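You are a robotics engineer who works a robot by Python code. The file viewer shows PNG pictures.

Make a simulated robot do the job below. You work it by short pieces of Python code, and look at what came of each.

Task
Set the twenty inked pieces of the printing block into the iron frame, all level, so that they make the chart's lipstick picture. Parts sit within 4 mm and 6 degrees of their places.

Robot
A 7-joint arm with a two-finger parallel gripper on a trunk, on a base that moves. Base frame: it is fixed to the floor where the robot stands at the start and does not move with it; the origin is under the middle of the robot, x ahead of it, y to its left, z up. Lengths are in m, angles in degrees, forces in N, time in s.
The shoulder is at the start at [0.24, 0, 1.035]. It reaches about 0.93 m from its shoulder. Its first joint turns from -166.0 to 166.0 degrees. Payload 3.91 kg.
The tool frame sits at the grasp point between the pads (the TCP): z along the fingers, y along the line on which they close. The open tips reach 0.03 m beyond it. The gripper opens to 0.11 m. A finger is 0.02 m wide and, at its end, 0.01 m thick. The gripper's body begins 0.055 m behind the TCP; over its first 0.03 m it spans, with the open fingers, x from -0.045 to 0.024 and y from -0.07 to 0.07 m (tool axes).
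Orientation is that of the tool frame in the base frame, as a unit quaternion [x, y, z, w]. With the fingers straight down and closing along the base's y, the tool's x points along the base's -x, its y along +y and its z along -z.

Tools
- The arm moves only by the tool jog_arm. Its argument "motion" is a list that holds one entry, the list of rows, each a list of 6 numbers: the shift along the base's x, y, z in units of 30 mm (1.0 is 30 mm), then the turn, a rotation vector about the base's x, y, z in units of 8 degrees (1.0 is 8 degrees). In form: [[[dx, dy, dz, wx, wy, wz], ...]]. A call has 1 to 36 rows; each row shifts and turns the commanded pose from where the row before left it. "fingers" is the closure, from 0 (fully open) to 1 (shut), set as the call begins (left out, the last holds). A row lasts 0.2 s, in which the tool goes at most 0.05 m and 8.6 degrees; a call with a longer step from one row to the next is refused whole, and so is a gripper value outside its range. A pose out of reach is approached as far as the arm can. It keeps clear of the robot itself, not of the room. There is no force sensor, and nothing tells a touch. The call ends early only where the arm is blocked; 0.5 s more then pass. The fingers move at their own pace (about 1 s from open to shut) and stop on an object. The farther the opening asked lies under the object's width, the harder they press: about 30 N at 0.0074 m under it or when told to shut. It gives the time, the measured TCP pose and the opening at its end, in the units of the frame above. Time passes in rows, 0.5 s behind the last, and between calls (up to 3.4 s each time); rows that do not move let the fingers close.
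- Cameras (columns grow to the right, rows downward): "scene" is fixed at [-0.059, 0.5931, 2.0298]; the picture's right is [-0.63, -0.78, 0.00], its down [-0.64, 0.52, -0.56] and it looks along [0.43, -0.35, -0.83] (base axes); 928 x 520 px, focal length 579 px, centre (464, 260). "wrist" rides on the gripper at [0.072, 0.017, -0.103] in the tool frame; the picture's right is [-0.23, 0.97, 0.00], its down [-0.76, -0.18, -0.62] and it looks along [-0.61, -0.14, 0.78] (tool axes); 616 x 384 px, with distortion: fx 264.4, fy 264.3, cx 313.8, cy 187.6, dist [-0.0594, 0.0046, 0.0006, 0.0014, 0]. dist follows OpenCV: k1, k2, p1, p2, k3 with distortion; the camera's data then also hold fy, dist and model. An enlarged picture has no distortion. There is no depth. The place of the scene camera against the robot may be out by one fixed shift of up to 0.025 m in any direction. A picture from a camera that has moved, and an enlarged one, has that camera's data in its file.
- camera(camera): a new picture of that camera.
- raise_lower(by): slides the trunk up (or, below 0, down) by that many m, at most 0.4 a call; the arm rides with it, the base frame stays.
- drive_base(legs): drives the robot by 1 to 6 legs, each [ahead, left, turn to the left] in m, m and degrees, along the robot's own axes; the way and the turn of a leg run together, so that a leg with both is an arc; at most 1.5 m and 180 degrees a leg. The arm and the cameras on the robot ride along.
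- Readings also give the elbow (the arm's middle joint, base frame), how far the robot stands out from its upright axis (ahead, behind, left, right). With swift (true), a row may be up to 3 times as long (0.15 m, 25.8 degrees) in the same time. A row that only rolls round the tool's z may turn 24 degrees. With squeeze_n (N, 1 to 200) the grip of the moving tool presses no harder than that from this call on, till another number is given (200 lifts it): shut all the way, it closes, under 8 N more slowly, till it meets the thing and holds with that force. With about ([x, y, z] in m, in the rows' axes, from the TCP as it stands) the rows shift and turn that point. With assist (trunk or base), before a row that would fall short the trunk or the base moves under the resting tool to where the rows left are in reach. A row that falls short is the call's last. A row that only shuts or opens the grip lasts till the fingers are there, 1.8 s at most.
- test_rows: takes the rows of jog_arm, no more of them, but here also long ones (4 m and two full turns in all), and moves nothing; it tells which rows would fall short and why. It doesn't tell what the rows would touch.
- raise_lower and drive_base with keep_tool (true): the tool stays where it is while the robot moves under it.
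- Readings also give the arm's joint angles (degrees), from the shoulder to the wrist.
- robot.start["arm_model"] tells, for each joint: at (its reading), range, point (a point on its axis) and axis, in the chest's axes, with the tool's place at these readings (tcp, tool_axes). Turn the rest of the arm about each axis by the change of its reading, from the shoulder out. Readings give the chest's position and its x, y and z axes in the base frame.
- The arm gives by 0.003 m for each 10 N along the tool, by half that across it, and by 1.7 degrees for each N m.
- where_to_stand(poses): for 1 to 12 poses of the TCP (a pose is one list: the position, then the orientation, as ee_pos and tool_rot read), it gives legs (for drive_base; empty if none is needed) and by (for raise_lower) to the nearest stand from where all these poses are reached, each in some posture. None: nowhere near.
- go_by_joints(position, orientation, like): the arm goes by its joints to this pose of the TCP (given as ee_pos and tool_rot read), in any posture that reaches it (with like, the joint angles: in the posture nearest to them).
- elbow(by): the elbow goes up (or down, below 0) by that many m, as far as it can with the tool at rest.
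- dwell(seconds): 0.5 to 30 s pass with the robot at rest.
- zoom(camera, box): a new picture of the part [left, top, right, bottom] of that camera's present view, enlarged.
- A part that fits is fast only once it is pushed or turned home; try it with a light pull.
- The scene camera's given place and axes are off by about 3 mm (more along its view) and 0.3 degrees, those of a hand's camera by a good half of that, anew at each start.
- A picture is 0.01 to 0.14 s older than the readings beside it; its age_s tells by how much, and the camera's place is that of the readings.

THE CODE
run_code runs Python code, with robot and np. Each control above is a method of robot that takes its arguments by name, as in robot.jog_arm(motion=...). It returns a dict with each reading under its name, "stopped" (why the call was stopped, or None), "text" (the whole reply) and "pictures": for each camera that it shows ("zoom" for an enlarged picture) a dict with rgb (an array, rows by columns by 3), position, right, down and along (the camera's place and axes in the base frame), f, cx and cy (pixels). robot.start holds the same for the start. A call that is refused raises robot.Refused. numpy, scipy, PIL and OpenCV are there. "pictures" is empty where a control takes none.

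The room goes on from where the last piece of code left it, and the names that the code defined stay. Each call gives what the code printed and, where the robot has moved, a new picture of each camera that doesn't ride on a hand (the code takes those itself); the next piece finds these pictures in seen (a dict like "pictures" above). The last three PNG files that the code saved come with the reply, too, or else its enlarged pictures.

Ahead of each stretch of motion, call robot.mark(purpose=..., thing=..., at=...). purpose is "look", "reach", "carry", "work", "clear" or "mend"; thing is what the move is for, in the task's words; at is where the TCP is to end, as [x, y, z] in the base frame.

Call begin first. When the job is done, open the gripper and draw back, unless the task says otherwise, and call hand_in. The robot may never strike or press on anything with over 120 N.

Request:
begin()

```text
The code runs in /workdir/runs/start0.
t: 0.0
ee_pos: [0.4792, 0.2815, 1.1089]
tool_rot: [0.0, 1.0, 0.0, 0.0]
gripper_width: 0.1099
joint angles: [13.9, 113.1, -59.9, 111.7, -56.1, 106.5, -70.9]
elbow: [0.5633, -0.0494, 1.1933]
trunk travel left (down, up): [-0.55, 0.132]
robot x, y, heading: [-0.0006, 0.0042, -0.0]
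stands out: [0.636, 0.34, 0.352, 0.34]
chest position: [0.1399, -0.0002, 1.0356]
chest axes: [[1.0, 0.0, 0.0], [0.0, 1.0, 0.0], [0.0, 0.0, 1.0]]
at 0 s; pictures: scene
```

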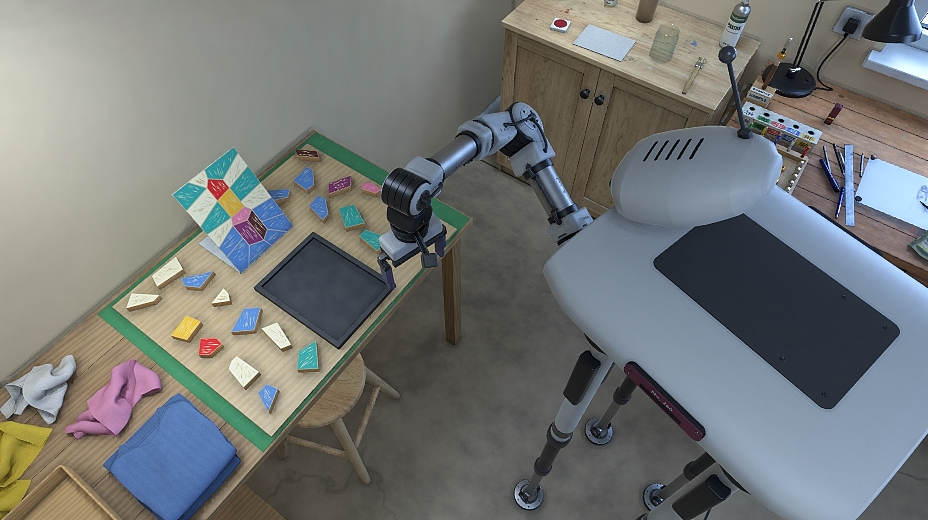

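```python
print(robot.start.keys())
for k,v in robot.start.items():
    if k!='pictures': print(k, v)
print({k:{a:(b if a!='rgb' else b.shape) for a,b in v.items()} for k,v in robot.start['pictures'].items()})
from PIL import Image
z1=robot.zoom(camera='scene',box=[160,135,310,285])
z2=robot.zoom(camera='scene',box=[90,120,480,460])
w=robot.camera(camera='wrist')
Image.fromarray(z1['pictures']['zoom']['rgb']).save('chart.png')
Image.fromarray(z2['pictures']['zoom']['rgb']).save('all.png')
Image.fromarray(w['pictures']['wrist']['rgb']).save('w.png')
for r in (z1,z2,w):
    print({k:{a:(b if a!='rgb' else b.shape) for a,b in v.items()} for k,v in r['pictures'].items()})
```

```text
dict_keys(['stopped', 'text', 't', 'ee_pos', 'tool_rot', 'gripper_width', 'joint angles', 'elbow', 'trunk travel left (down, up)', 'robot x, y, heading', 'stands out', 'chest position', 'chest axes', 'pictures', 'arm_model'])
stopped None
text t: 0.0
ee_pos: [0.4792, 0.2815, 1.1089]
tool_rot: [0.0, 1.0, 0.0, 0.0]
gripper_width: 0.1099
joint angles: [13.9, 113.1, -59.9, 111.7, -56.1, 106.5, -70.9]
elbow: [0.5633, -0.0494, 1.1933]
trunk travel left (down, up): [-0.55, 0.132]
robot x, y, heading: [-0.0006, 0.0042, -0.0]
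stands out: [0.636, 0.34, 0.352, 0.34]
chest position: [0.1399, -0.0002, 1.0356]
chest axes: [[1.0, 0.0, 0.0], [0.0, 1.0, 0.0], [0.0, 0.0, 1.0]]
t 0.0
ee_pos [0.4792, 0.2815, 1.1089]
tool_rot [0.0, 1.0, 0.0, 0.0]
gripper_width 0.1099
joint angles [13.9, 113.1, -59.9, 111.7, -56.1, 106.5, -70.9]
elbow [0.5633, -0.0494, 1.1933]
trunk travel left (down, up) [-0.55, 0.132]
robot x, y, heading [-0.0006, 0.0042, -0.0]
stands out [0.636, 0.34, 0.352, 0.34]
chest position [0.1399, -0.0002, 1.0356]
chest axes [[1.0, 0.0, 0.0], [0.0, 1.0, 0.0], [0.0, 0.0, 1.0]]
arm_model {'at': [13.91, 113.07, -59.86, 111.65, -56.11, 106.54, -70.88], 'range': [[-164.0, 164.0], [-66.0, 124.0], [-147.0, 147.0], [2.0, 147.0], [-164.0, 164.0], [-115.0, 115.0], [-172.0, 172.0]], 'point': [[0.1, 0.0, 0.1], [0.1, 0.0, 0.0], [0.1965, -0.0239, 0.0423], [0.4221, -0.0483, 0.1574], [0.4155, 0.0603, 0.209], [0.3386, 0.282, 0.2787], [0.3386, 0.2821, 0.2087]], 'axis': [[0.0, 0.0, -1.0], [-0.2403, -0.9707, 0.0], [0.8931, -0.2211, 0.3918], [-0.4496, -0.4059, 0.7957], [-0.3138, 0.9058, 0.2848], [-0.9449, -0.3273, -0.0001], [0.0001, 0.0002, -1.0]], 'slides': [False, False, False, False, False, False, False], 'tcp': [0.3386, 0.2821, 0.0737], 'tool_axes': [[-1.0, 0.0002, -0.0001], [0.0002, 1.0, 0.0002], [0.0001, 0.0002, -1.0]]}
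{'scene': {'position': array([-0.059 ,  0.5931,  2.0298]), 'right': array([-0.6302, -0.7765,  0.    ]), 'down': array([-0.6449,  0.5234, -0.5569]), 'along': array([ 0.4324, -0.3509, -0.8306]), 'f': 579.2, 'cx': 464.0, 'cy': 260.0, 'age_s': 0.031, 'rgb': (520, 928, 3)}, 'wrist': {'position': array([0.4062, 0.2993, 1.2127]), 'right': array([0.2281, 0.9736, 0.0013]), 'down': array([ 0.7615, -0.1792,  0.6229]), 'along': array([ 0.6067, -0.1411, -0.7823]), 'f': 264.4, 'cx': 313.8, 'cy': 187.6, 'fy': 264.3, 'dist': array([-0.0594,  0.0046,  0.0006,  0.0014,  0.    ]), 'model': 'radial', 'age_s': 0.026, 'rgb': (384, 616, 3)}}
{'zoom': {'position': array([-0.059 ,  0.5931,  2.0298]), 'right': array([-0.6302, -0.7765,  0.    ]), 'down': array([-0.6449,  0.5234, -0.5569]), 'along': array([ 0.4324, -0.3509, -0.8306]), 'f': 2007.7, 'cx': 1257.9, 'cy': 433.3, 'age_s': 0.031, 'rgb': (520, 928, 3)}}
{'zoom': {'position': array([-0.059 ,  0.5931,  2.0298]), 'right': array([-0.6302, -0.7765,  0.    ]), 'down': array([-0.6449,  0.5234, -0.5569]), 'along': array([ 0.4324, -0.3509, -0.8306]), 'f': 885.8, 'cx': 709.6, 'cy': 214.1, 'age_s': 0.031, 'rgb': (520, 928, 3)}}
{'wrist': {'position': array([0.4062, 0.2993, 1.2127]), 'right': array([0.2281, 0.9736, 0.0013]), 'down': array([ 0.7615, -0.1792,  0.6229]), 'along': array([ 0.6067, -0.1411, -0.7823]), 'f': 264.4, 'cx': 313.8, 'cy': 187.6, 'fy': 264.3, 'dist': array([-0.0594,  0.0046,  0.0006,  0.0014,  0.    ]), 'model': 'radial', 'age_s': 0.026, 'rgb': (384, 616, 3)}}
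at 0 s; pictures: chart.png, all.png, w.png
```

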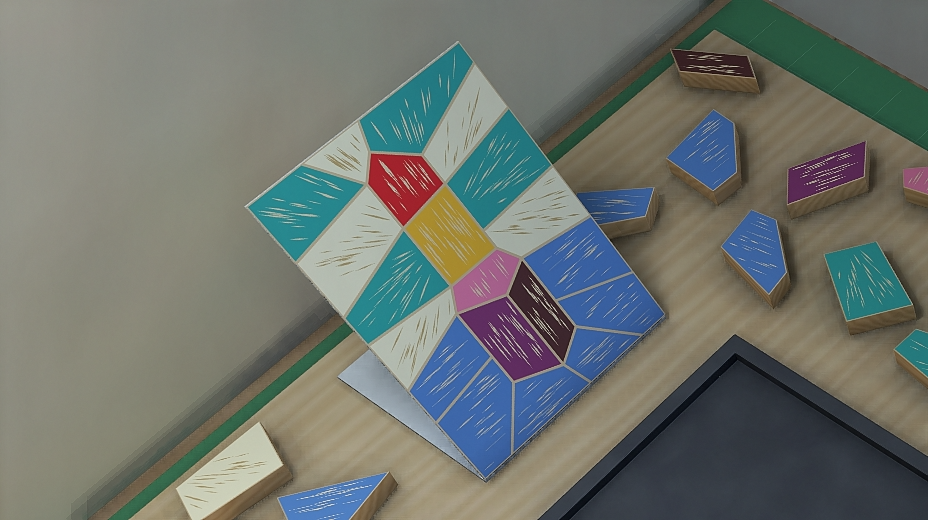

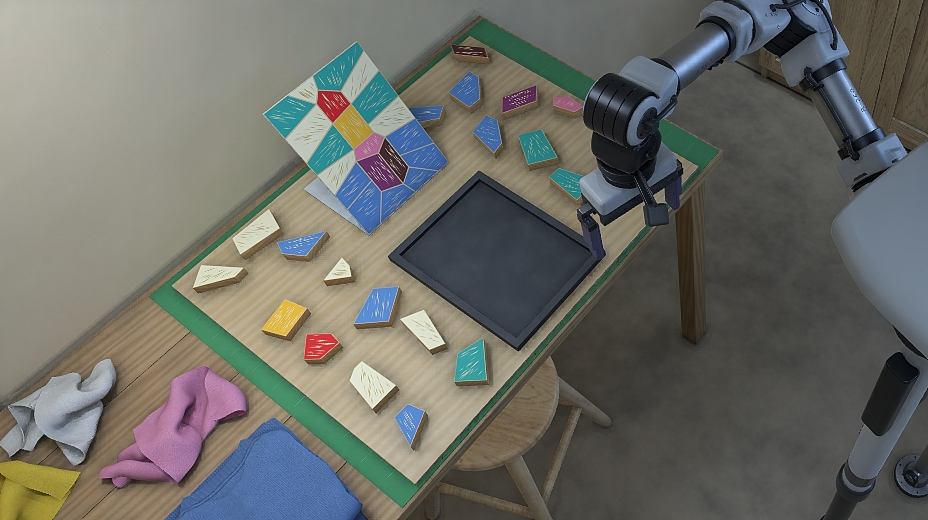

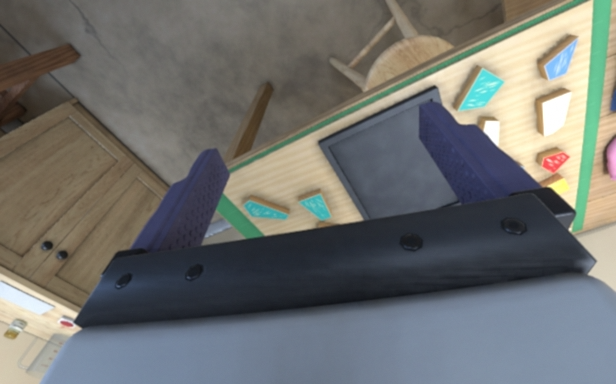

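```python
import cv2, pickle, os
print(os.getcwd())
S=6
def mosaic(x0,y0,x1,y1,S=6):
    W=int((x1-x0)*S); H=int((y1-y0)*S)
    acc=np.zeros((H,W,3),np.float32); cnt=np.zeros((H,W),np.float32)
    bw,bh=928/S,520/S
    ys=np.arange(y0,y1,bh-4); xs=np.arange(x0,x1,bw-4)
    info=[]
    for y in ys:
        for x in xs:
            r=robot.zoom(camera='scene',box=[float(x),float(y),float(x+bw),float(y+bh)])
            p=r['pictures']['zoom']
            s=p['f']/579.2
            info.append((x,y,p['f'],p['cx'],p['cy']))
            # mosaic camera: f=579.2*S, cx=(464-x0)*S, cy=(260-y0)*S
            k=S/s
            M=np.array([[k,0,(464-x0)*S-k*p['cx']],[0,k,(260-y0)*S-k*p['cy']]])
            a=cv2.warpAffine(p['rgb'].astype(np.float32),M,(W,H),flags=cv2.INTER_LINEAR)
            m=np.zeros((520,928),np.float32); m[3:-3,3:-3]=1
            m=cv2.warpAffine(m,M,(W,H),flags=cv2.INTER_NEAREST)
            acc+=a*m[...,None]; cnt+=m
    img=(acc/np.maximum(cnt,1e-6)[...,None]).clip(0,255).astype(np.uint8)
    cam=dict(p); cam.update(rgb=img,f=579.2*S,cx=(464-x0)*S,cy=(260-y0)*S)
    return cam,info
M0,info=mosaic(90,120,480,460)
print(info[:3],len(info),M0['rgb'].shape)
Image.fromarray(M0['rgb']).save('m0.png')
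W0=w['pictures']['wrist']
```

```text
/workdir/runs/start0
Traceback (most recent call last):
  File "code2", line 26, in <module>
    M0,info=mosaic(90,120,480,460)
            ~~~~~~^^^^^^^^^^^^^^^^
  File "code2", line 12, in mosaic
    r=robot.zoom(camera='scene',box=[float(x),float(y),float(x+bw),float(y+bh)])
Refused: 537.3333333333334 is not a number from 0 to 520
at 0 s; pictures: 014_zoom.png, 015_zoom.png, 016_zoom.png
```

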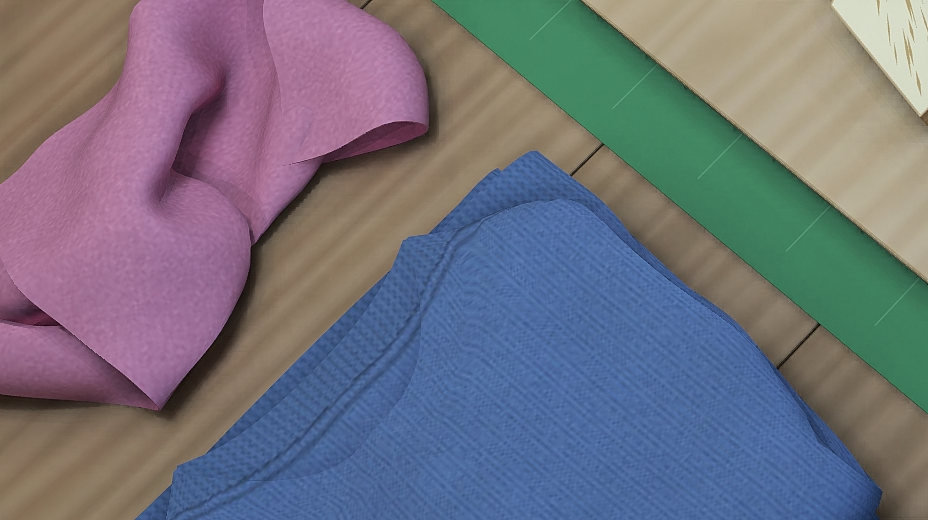

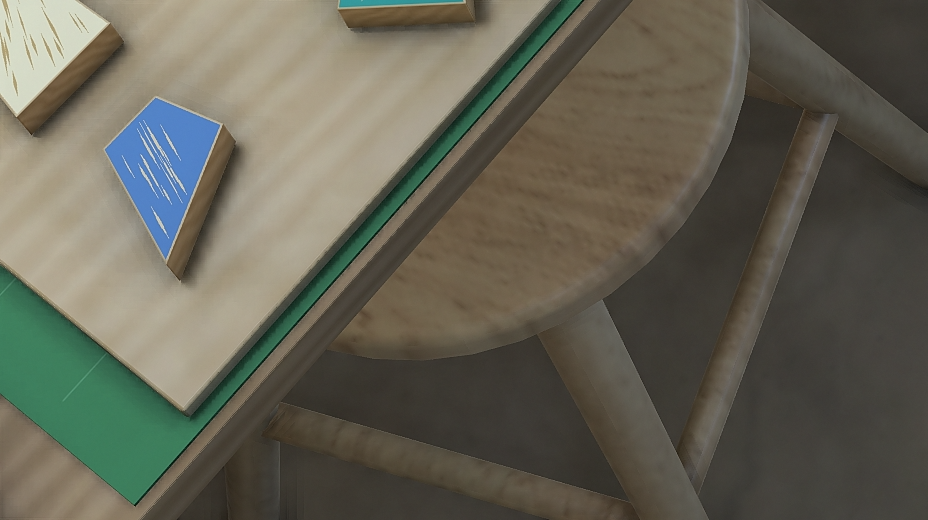

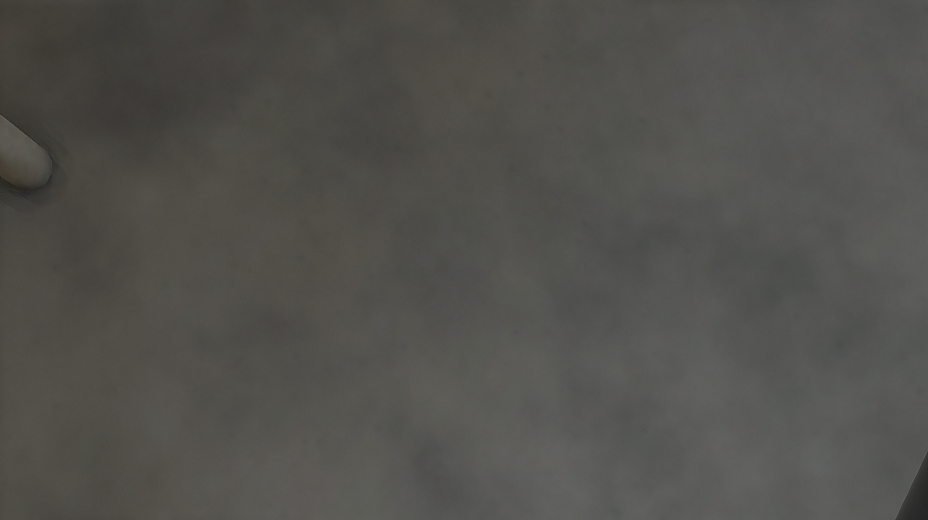

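```python
def mosaic(x0,y0,x1,y1,S=6):
    W=int((x1-x0)*S); H=int((y1-y0)*S)
    acc=np.zeros((H,W,3),np.float32); cnt=np.zeros((H,W),np.float32)
    bw,bh=928/S,520/S
    ny=max(1,int(np.ceil((y1-y0-bh)/(bh-6)))+1); nx=max(1,int(np.ceil((x1-x0-bw)/(bw-6)))+1)
    ys=np.linspace(y0,max(y0,y1-bh),ny); xs=np.linspace(x0,max(x0,x1-bw),nx)
    for y in ys:
        for x in xs:
            r=robot.zoom(camera='scene',box=[float(x),float(y),float(x+bw),float(y+bh)])
            p=r['pictures']['zoom']
            s=p['f']/579.2
            k=S/s
            M=np.array([[k,0,(464-x0)*S-k*p['cx']],[0,k,(260-y0)*S-k*p['cy']]])
            a=cv2.warpAffine(p['rgb'].astype(np.float32),M,(W,H),flags=cv2.INTER_LINEAR)
            m=np.zeros((520,928),np.float32); m[2:-2,2:-2]=1
            m=cv2.distanceTransform(m.astype(np.uint8),cv2.DIST_L1,3)
            m=cv2.warpAffine(m,M,(W,H),flags=cv2.INTER_NEAREST)
            acc+=a*m[...,None]; cnt+=m
    img=(acc/np.maximum(cnt,1e-6)[...,None]).clip(0,255).astype(np.uint8)
    cam=dict(p); cam.update(rgb=img,f=579.2*S,cx=(464-x0)*S,cy=(260-y0)*S)
    return cam
M0=mosaic(90,120,480,460)
print(M0['rgb'].shape)
Image.fromarray(M0['rgb']).save('m0.png')
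W0=w['pictures']['wrist']
```

```text
(2040, 2340, 3)
at 0 s; pictures: none, as the robot has not moved
```

View /workdir/runs/start0/m0.png

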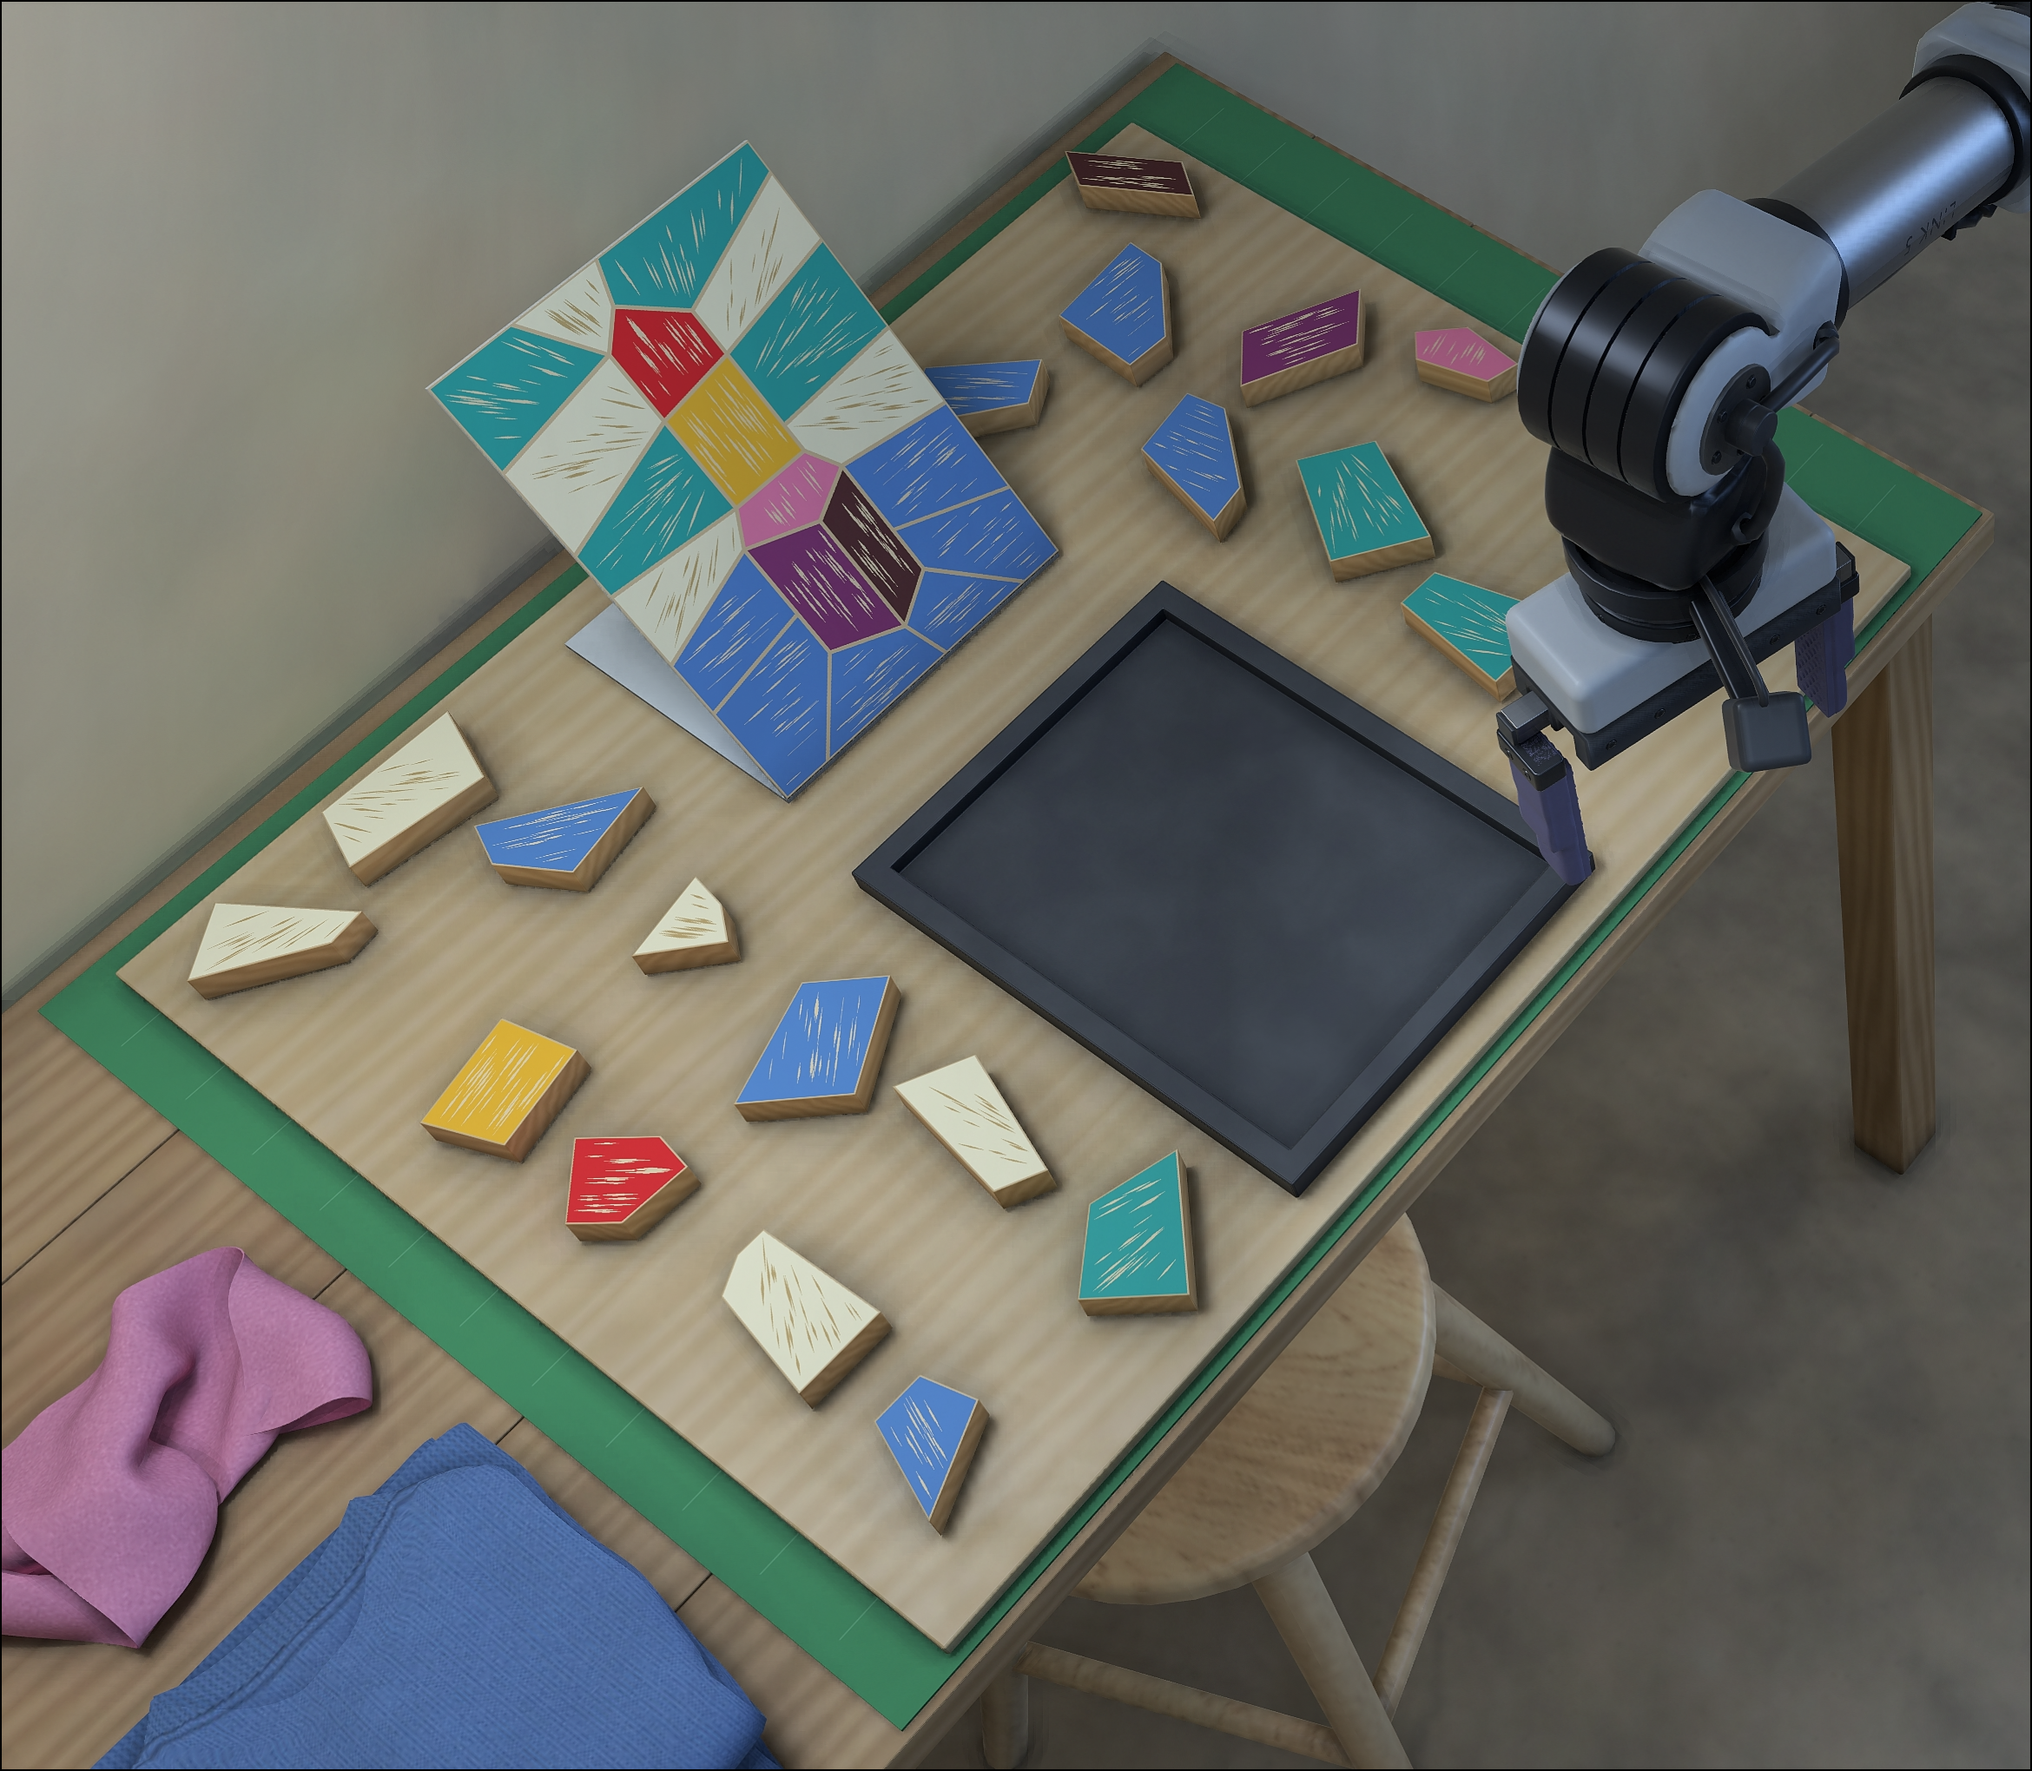

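```python
def wz(box):
    r=robot.zoom(camera='wrist',box=[float(b) for b in box]); return r['pictures']['zoom']
Wa=wz([420,20,616,200]); Wb=wz([220,110,400,240]); Wc=wz([300,60,480,230])
for n,p in zip('abc',(Wa,Wb,Wc)):
    Image.fromarray(p['rgb']).save(f'w{n}.png'); print({a:(b if a!='rgb' else b.shape) for a,b in p.items()})
```

```text
{'position': array([0.4062, 0.2993, 1.2127]), 'right': array([0.2281, 0.9736, 0.0013]), 'down': array([ 0.7615, -0.1792,  0.6229]), 'along': array([ 0.6067, -0.1411, -0.7823]), 'f': 508.0, 'cx': -79.2, 'cy': 359.6, 'age_s': 0.026, 'rgb': (385, 616, 3)}
{'position': array([0.4062, 0.2993, 1.2127]), 'right': array([0.2281, 0.9736, 0.0013]), 'down': array([ 0.7615, -0.1792,  0.6229]), 'along': array([ 0.6067, -0.1411, -0.7823]), 'f': 773.0, 'cx': 319.9, 'cy': 230.1, 'age_s': 0.026, 'rgb': (385, 616, 3)}
{'position': array([0.4062, 0.2993, 1.2127]), 'right': array([0.2281, 0.9736, 0.0013]), 'down': array([ 0.7615, -0.1792,  0.6229]), 'along': array([ 0.6067, -0.1411, -0.7823]), 'f': 578.5, 'cx': 134.9, 'cy': 290.1, 'age_s': 0.026, 'rgb': (385, 616, 3)}
at 0 s; pictures: wa.png, wb.png, wc.png
```

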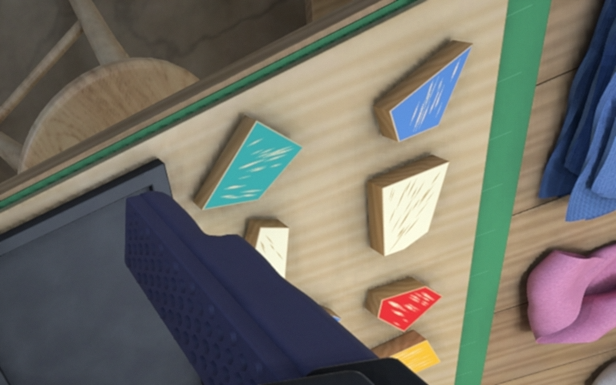

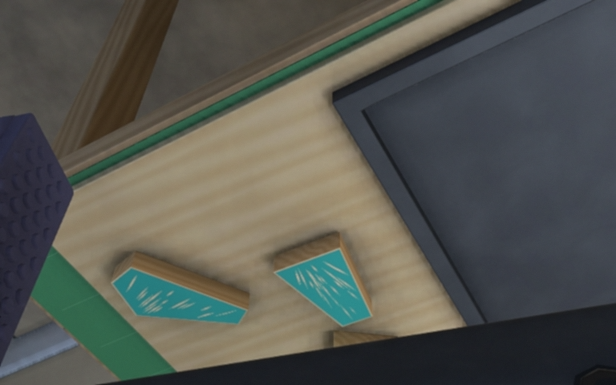

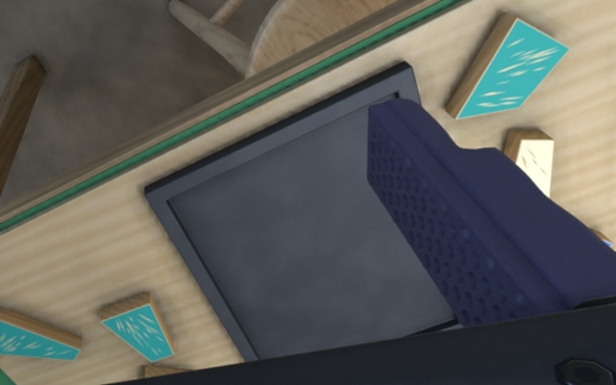

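```python
def ray(c,uv):
    uv=np.asarray(uv,float)
    x=(uv[...,0]-c['cx'])/c['f']; y=(uv[...,1]-c['cy'])/c['f']
    d=x[...,None]*c['right']+y[...,None]*c['down']+c['along']
    return d/np.linalg.norm(d,axis=-1,keepdims=True)
def hit(c,uv,z):
    d=ray(c,uv); t=(z-c['position'][2])/d[...,2]
    return c['position']+d*t[...,None]
def proj(c,P):
    P=np.asarray(P,float)-c['position']
    zz=P@c['along']
    return np.stack([c['cx']+c['f']*(P@c['right'])/zz,c['cy']+c['f']*(P@c['down'])/zz],-1)
def tri(obs):
    A=np.zeros((3,3)); b=np.zeros(3)
    for c,uv in obs:
        d=ray(c,uv); Mx=np.eye(3)-np.outer(d,d); A+=Mx; b+=Mx@c['position']
    P=np.linalg.solve(A,b)
    res=[np.linalg.norm(np.cross(P-c['position'],ray(c,uv))) for c,uv in obs]
    return P,np.round(res,4)
k=2340/2056
for a,b in [((1191,1164),(203,209)),((1202,1309),(257,121)),((1091,1314),(302,147)),((1102,1216),(259,200)),((940,1540),(472,44)),((990,1417),(390,110)),((931,1391),(399,141)),((886,1439),(438,124)),((890,1329),(382,187)),((772,1245),(385,255)),((809,1410),(449,162))]:
    print(tri([(M0,np.array(a)*k),(Wa,b)]))
for a,b in [((1451,579),(372,317)),((1418,611),(342,326))]:
    print(tri([(M0,np.array(a)*k),(Wb,b)]))
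print(tri([(M0,np.array((1310,1197))*k),(Wc,(412,67))]))
```

```text
(array([0.61610981, 0.48674728, 0.81261372]), array([0.0003, 0.0003]))
(array([0.55505131, 0.51849916, 0.81149213]), array([0.0005, 0.0005]))
(array([0.58361723, 0.55631741, 0.80950503]), array([0.0002, 0.0002]))
(array([0.61851021, 0.5297062 , 0.813025  ]), array([0.0001, 0.0001]))
(array([0.53727646, 0.65446244, 0.80807806]), array([0.0009, 0.0009]))
(array([0.56983893, 0.612489  , 0.81001812]), array([0.0005, 0.0005]))
(array([0.5952265 , 0.62608073, 0.81039441]), array([0.0003, 0.0003]))
(array([0.58884685, 0.65087301, 0.80942157]), array([0.0004, 0.0004]))
(array([0.6318759 , 0.62623917, 0.80878009]), array([0.0001, 0.0001]))
(array([0.69810252, 0.64740365, 0.80973572]), array([0.0001, 0.0001]))
(array([0.62120336, 0.66991119, 0.80924046]), array([0.0008, 0.0008]))
(array([0.77228744, 0.24262189, 0.85508414]), array([0.011, 0.011]))
(array([0.8351195 , 0.22465555, 0.77873237]), array([0.0093, 0.0093]))
(array([0.57178628, 0.4544832 , 0.80980502]), array([0.0009, 0.0009]))
at 0 s; pictures: none, as the robot has not moved
```

```python
def topview(c,z,x0,x1,y0,y1,res=0.0005,grid=None):
    # rows: x decreasing downward ; columns: y decreasing rightward
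    xs=np.arange(x1,x0,-res); ys=np.arange(y1,y0,-res)
    X,Y=np.meshgrid(xs,ys,indexing='ij')
    P=np.stack([X,Y,np.full_like(X,z)],-1)
    uv=proj(c,P)-0.5
    behind=((P-c['position'])@c['along'])<=0.01
    uv[behind]=-10
    img=cv2.remap(c['rgb'],uv[...,0].astype(np.float32),uv[...,1].astype(np.float32),cv2.INTER_LINEAR)
    if grid:
        img=img.copy()
        for x in np.arange(np.ceil(x0/grid)*grid,x1,grid):
            r=int(round((x1-x)/res)); cv2.line(img,(0,r),(12,r),(255,0,0),1); cv2.putText(img,f'{x:.2f}',(14,r+4),0,0.45,(255,0,0),1)
        for y in np.arange(np.ceil(y0/grid)*grid,y1,grid):
            cc=int(round((y1-y)/res)); cv2.line(img,(cc,0),(cc,12),(255,0,0),1); cv2.putText(img,f'{y:.2f}',(cc-15,26),0,0.45,(255,0,0),1)
    return img
T=topview(M0,0.81,0.45,1.15,-0.15,0.8,res=0.0005,grid=0.05)
Image.fromarray(T).save('top.png')
g=robot.zoom(camera='scene',box=[355,205,465,300])['pictures']['zoom']
Image.fromarray(g['rgb']).save('g.png'); print({a:b for a,b in g.items() if a!='rgb'})
tcp=np.array([0.4792,0.2815,1.1089])
for s in (1,-1):
    for dx in (0.01,-0.01):
        for dy in (0.055,0.065):
            print(s,dx,dy,proj(g,tcp+[dx,s*dy,-0.03]))
print(proj(g,W0['position']))
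```

```text
{'position': array([-0.059 ,  0.5931,  2.0298]), 'right': array([-0.6302, -0.7765,  0.    ]), 'down': array([-0.6449,  0.5234, -0.5569]), 'along': array([ 0.4324, -0.3509, -0.8306]), 'f': 3170.1, 'cx': 759.6, 'cy': 301.1, 'age_s': 0.031}
1 0.01 0.055 [344.5671842 419.5071207]
1 0.01 0.065 [321.15027774 434.78278895]
1 -0.01 0.055 [377.38168068 457.32516978]
1 -0.01 0.065 [353.88569399 472.84053855]
-1 0.01 0.055 [592.76636347 257.59810309]
-1 0.01 0.065 [614.51016701 243.41385848]
-1 -0.01 0.055 [626.34802119 292.92243009]
-1 -0.01 0.065 [648.15285116 278.52380183]
[549.85753861 305.16559542]
at 0 s; pictures: top.png, g.png
```

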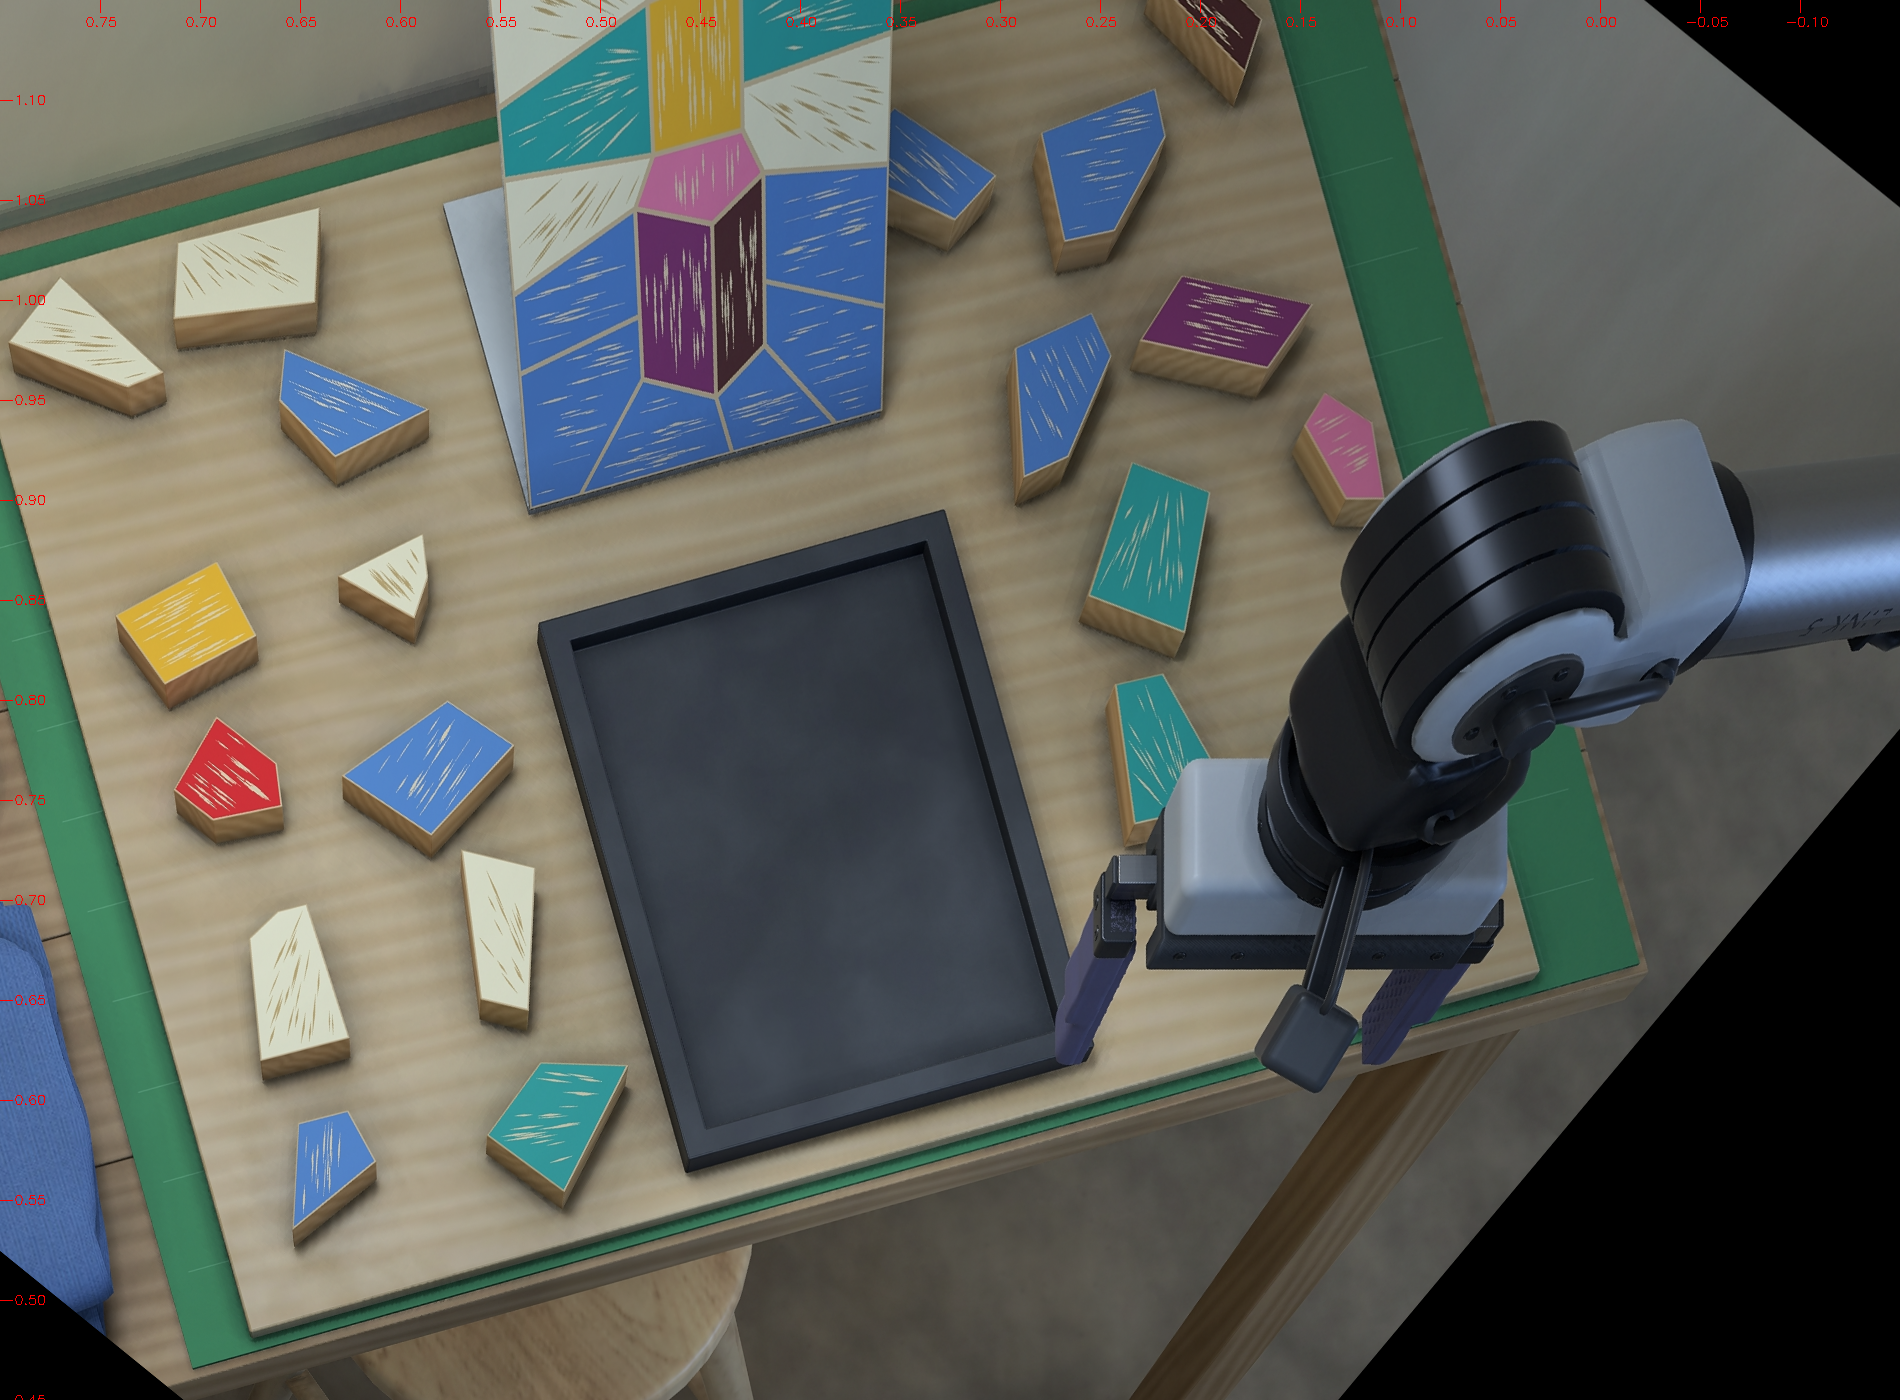

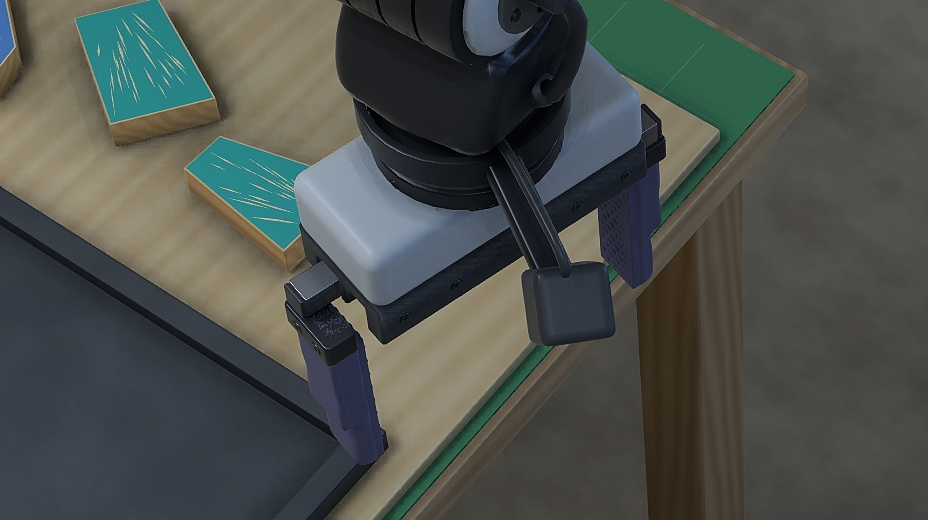

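View /workdir/runs/start0/top.png

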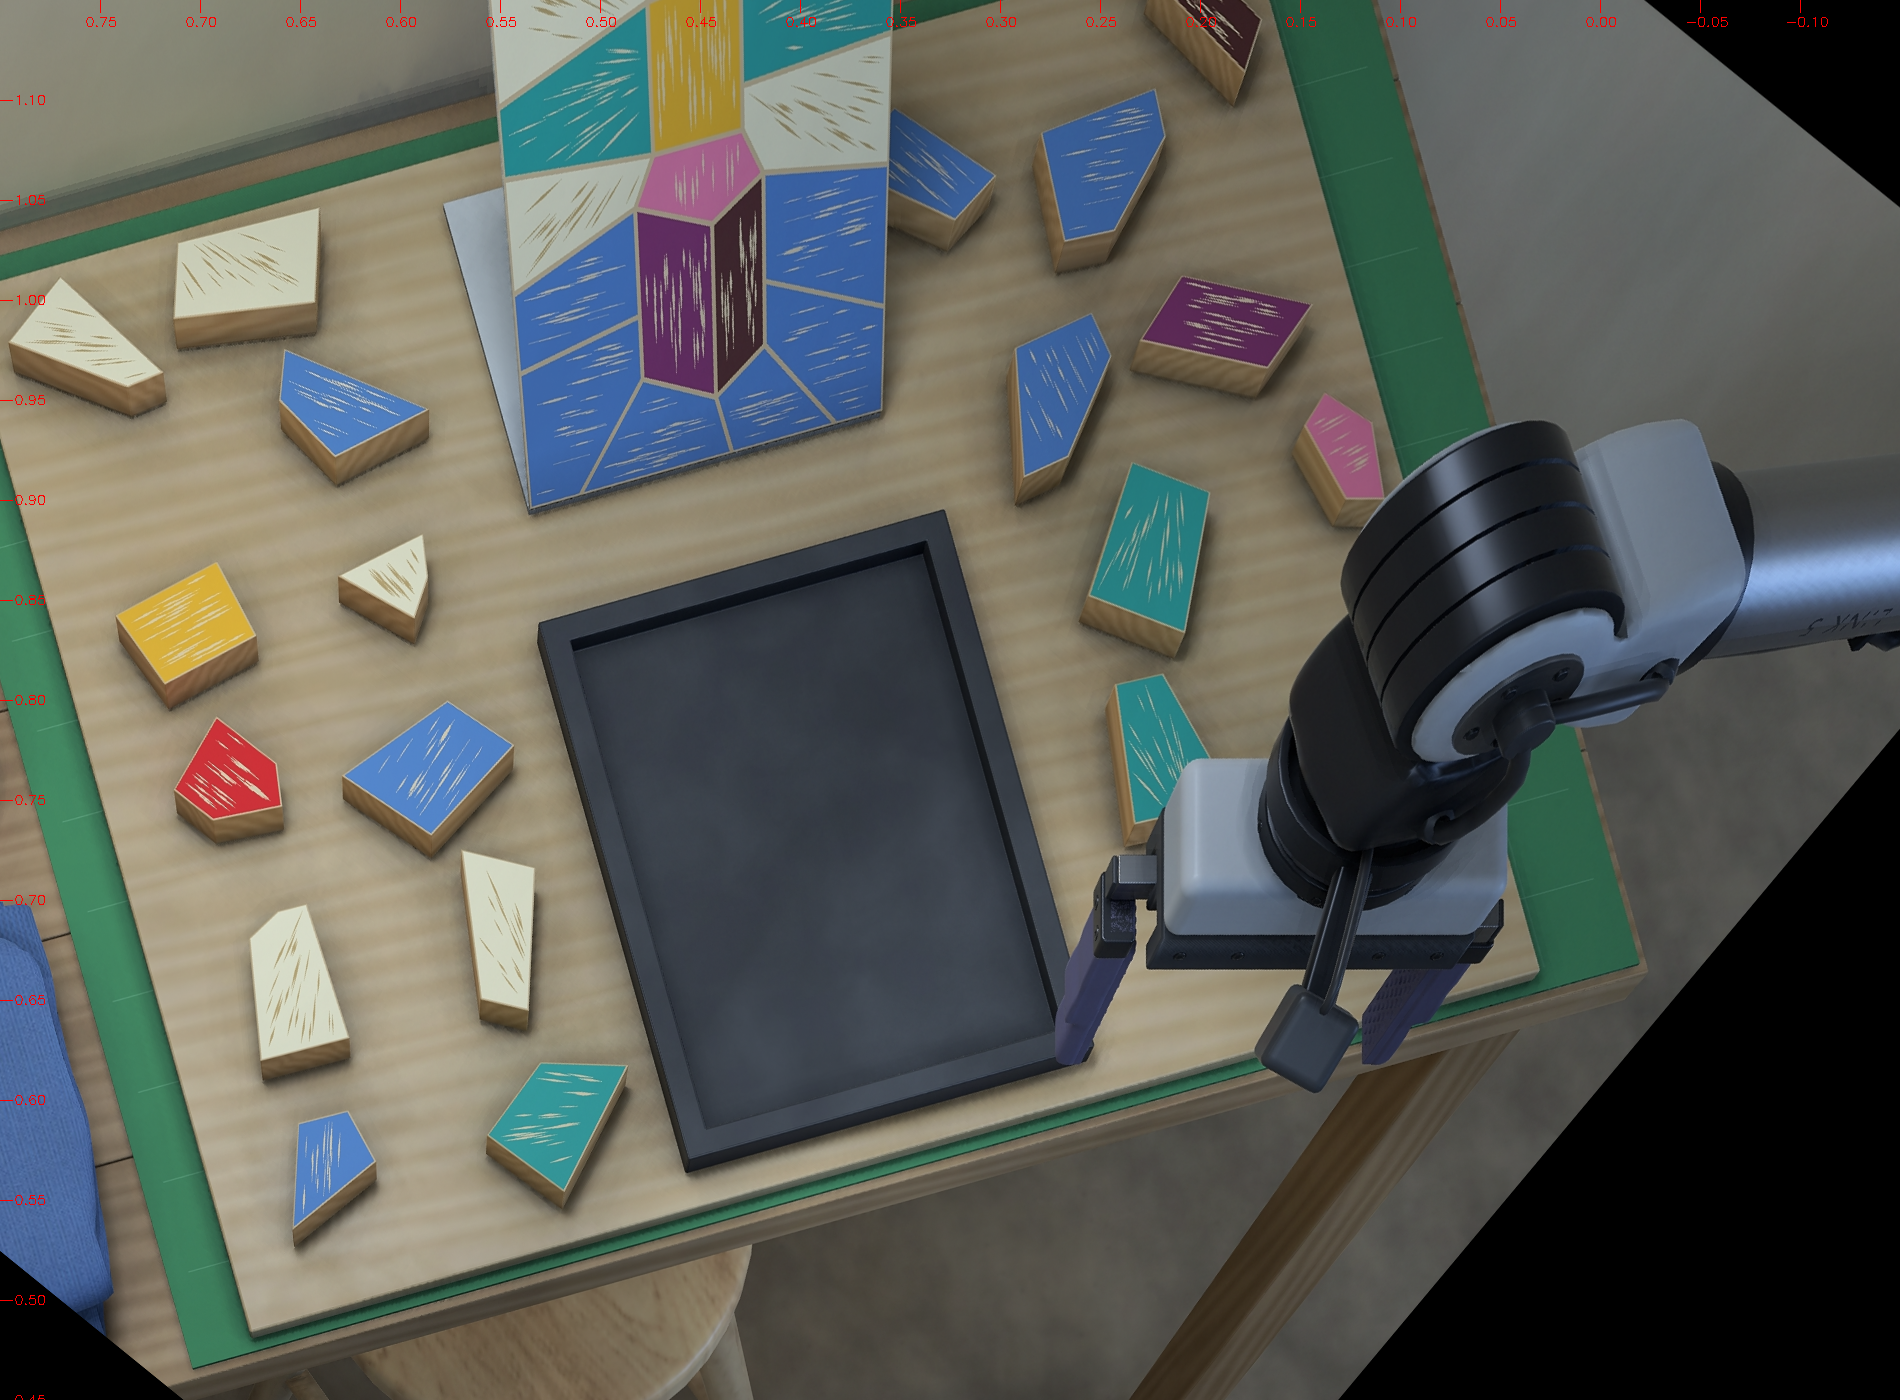

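```python
k=2340/2056
def crop(c,u,v,r=25,s=8):
    u0,v0=int(u-r),int(v-r)
    im=c['rgb'][max(v0,0):v0+2*r,max(u0,0):u0+2*r]
    im=cv2.resize(im,None,fx=s,fy=s,interpolation=cv2.INTER_CUBIC)
    cv2.putText(im,f'{u0},{v0}',(2,14),0,0.5,(255,0,0),1)
    return im
cc=np.array([(433,394),(756,144),(1071,558),(796,806)])*k
Image.fromarray(np.hstack([crop(M0,*p) for p in cc])).save('c1.png')
Hh=cv2.getPerspectiveTransform(cc.astype(np.float32),np.float32([[50,50],[50+184*5,50],[50+184*5,50+254*5],[50,50+254*5]]))
CH=cv2.warpPerspective(M0['rgb'],Hh,(100+184*5,100+254*5),flags=cv2.INTER_CUBIC)
Image.fromarray(CH).save('c2.png')
from scipy.optimize import least_squares
from scipy.spatial.transform import Rotation as Rot
def chartpts(p):
    o=p[:3]; R=Rot.from_euler('zy',[0,0]).as_matrix()
    yaw,tilt,wd,ht=p[3:7]
    u=np.array([np.sin(yaw),-np.cos(yaw),0]); f=np.array([np.cos(yaw),np.sin(yaw),0]); v=f*np.cos(tilt)+np.array([0,0,1])*np.sin(tilt)
    return np.array([o+v*ht,o+v*ht+u*wd,o+u*wd,o])
def rf(p):
    return np.r_[(proj(M0,chartpts(p))-cc).ravel(),(p[2]-0.795)*1e4]
s=least_squares(rf,[0.9,0.53,0.795,0.27,1.0,0.18,0.25]); print(s.x,np.degrees(s.x[3:5]),s.fun); print(chartpts(s.x))
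```

```text
[0.90845643 0.53411736 0.795      0.26804713 1.03369219 0.18420314
 0.25160219] [15.35796951 59.22619966] [-9.85816601e-03 -5.78056297e-01  9.13233031e-02  5.20532414e-01
 -1.86943917e-01 -6.05853853e-01  9.29047238e-02  6.70696945e-01
 -4.20774526e-10]
[[1.03259167 0.56821195 1.01117508]
 [1.08137765 0.39058671 1.01117508]
 [0.95724242 0.35649212 0.795     ]
 [0.90845643 0.53411736 0.795     ]]
at 0 s; pictures: c1.png, c2.png
```

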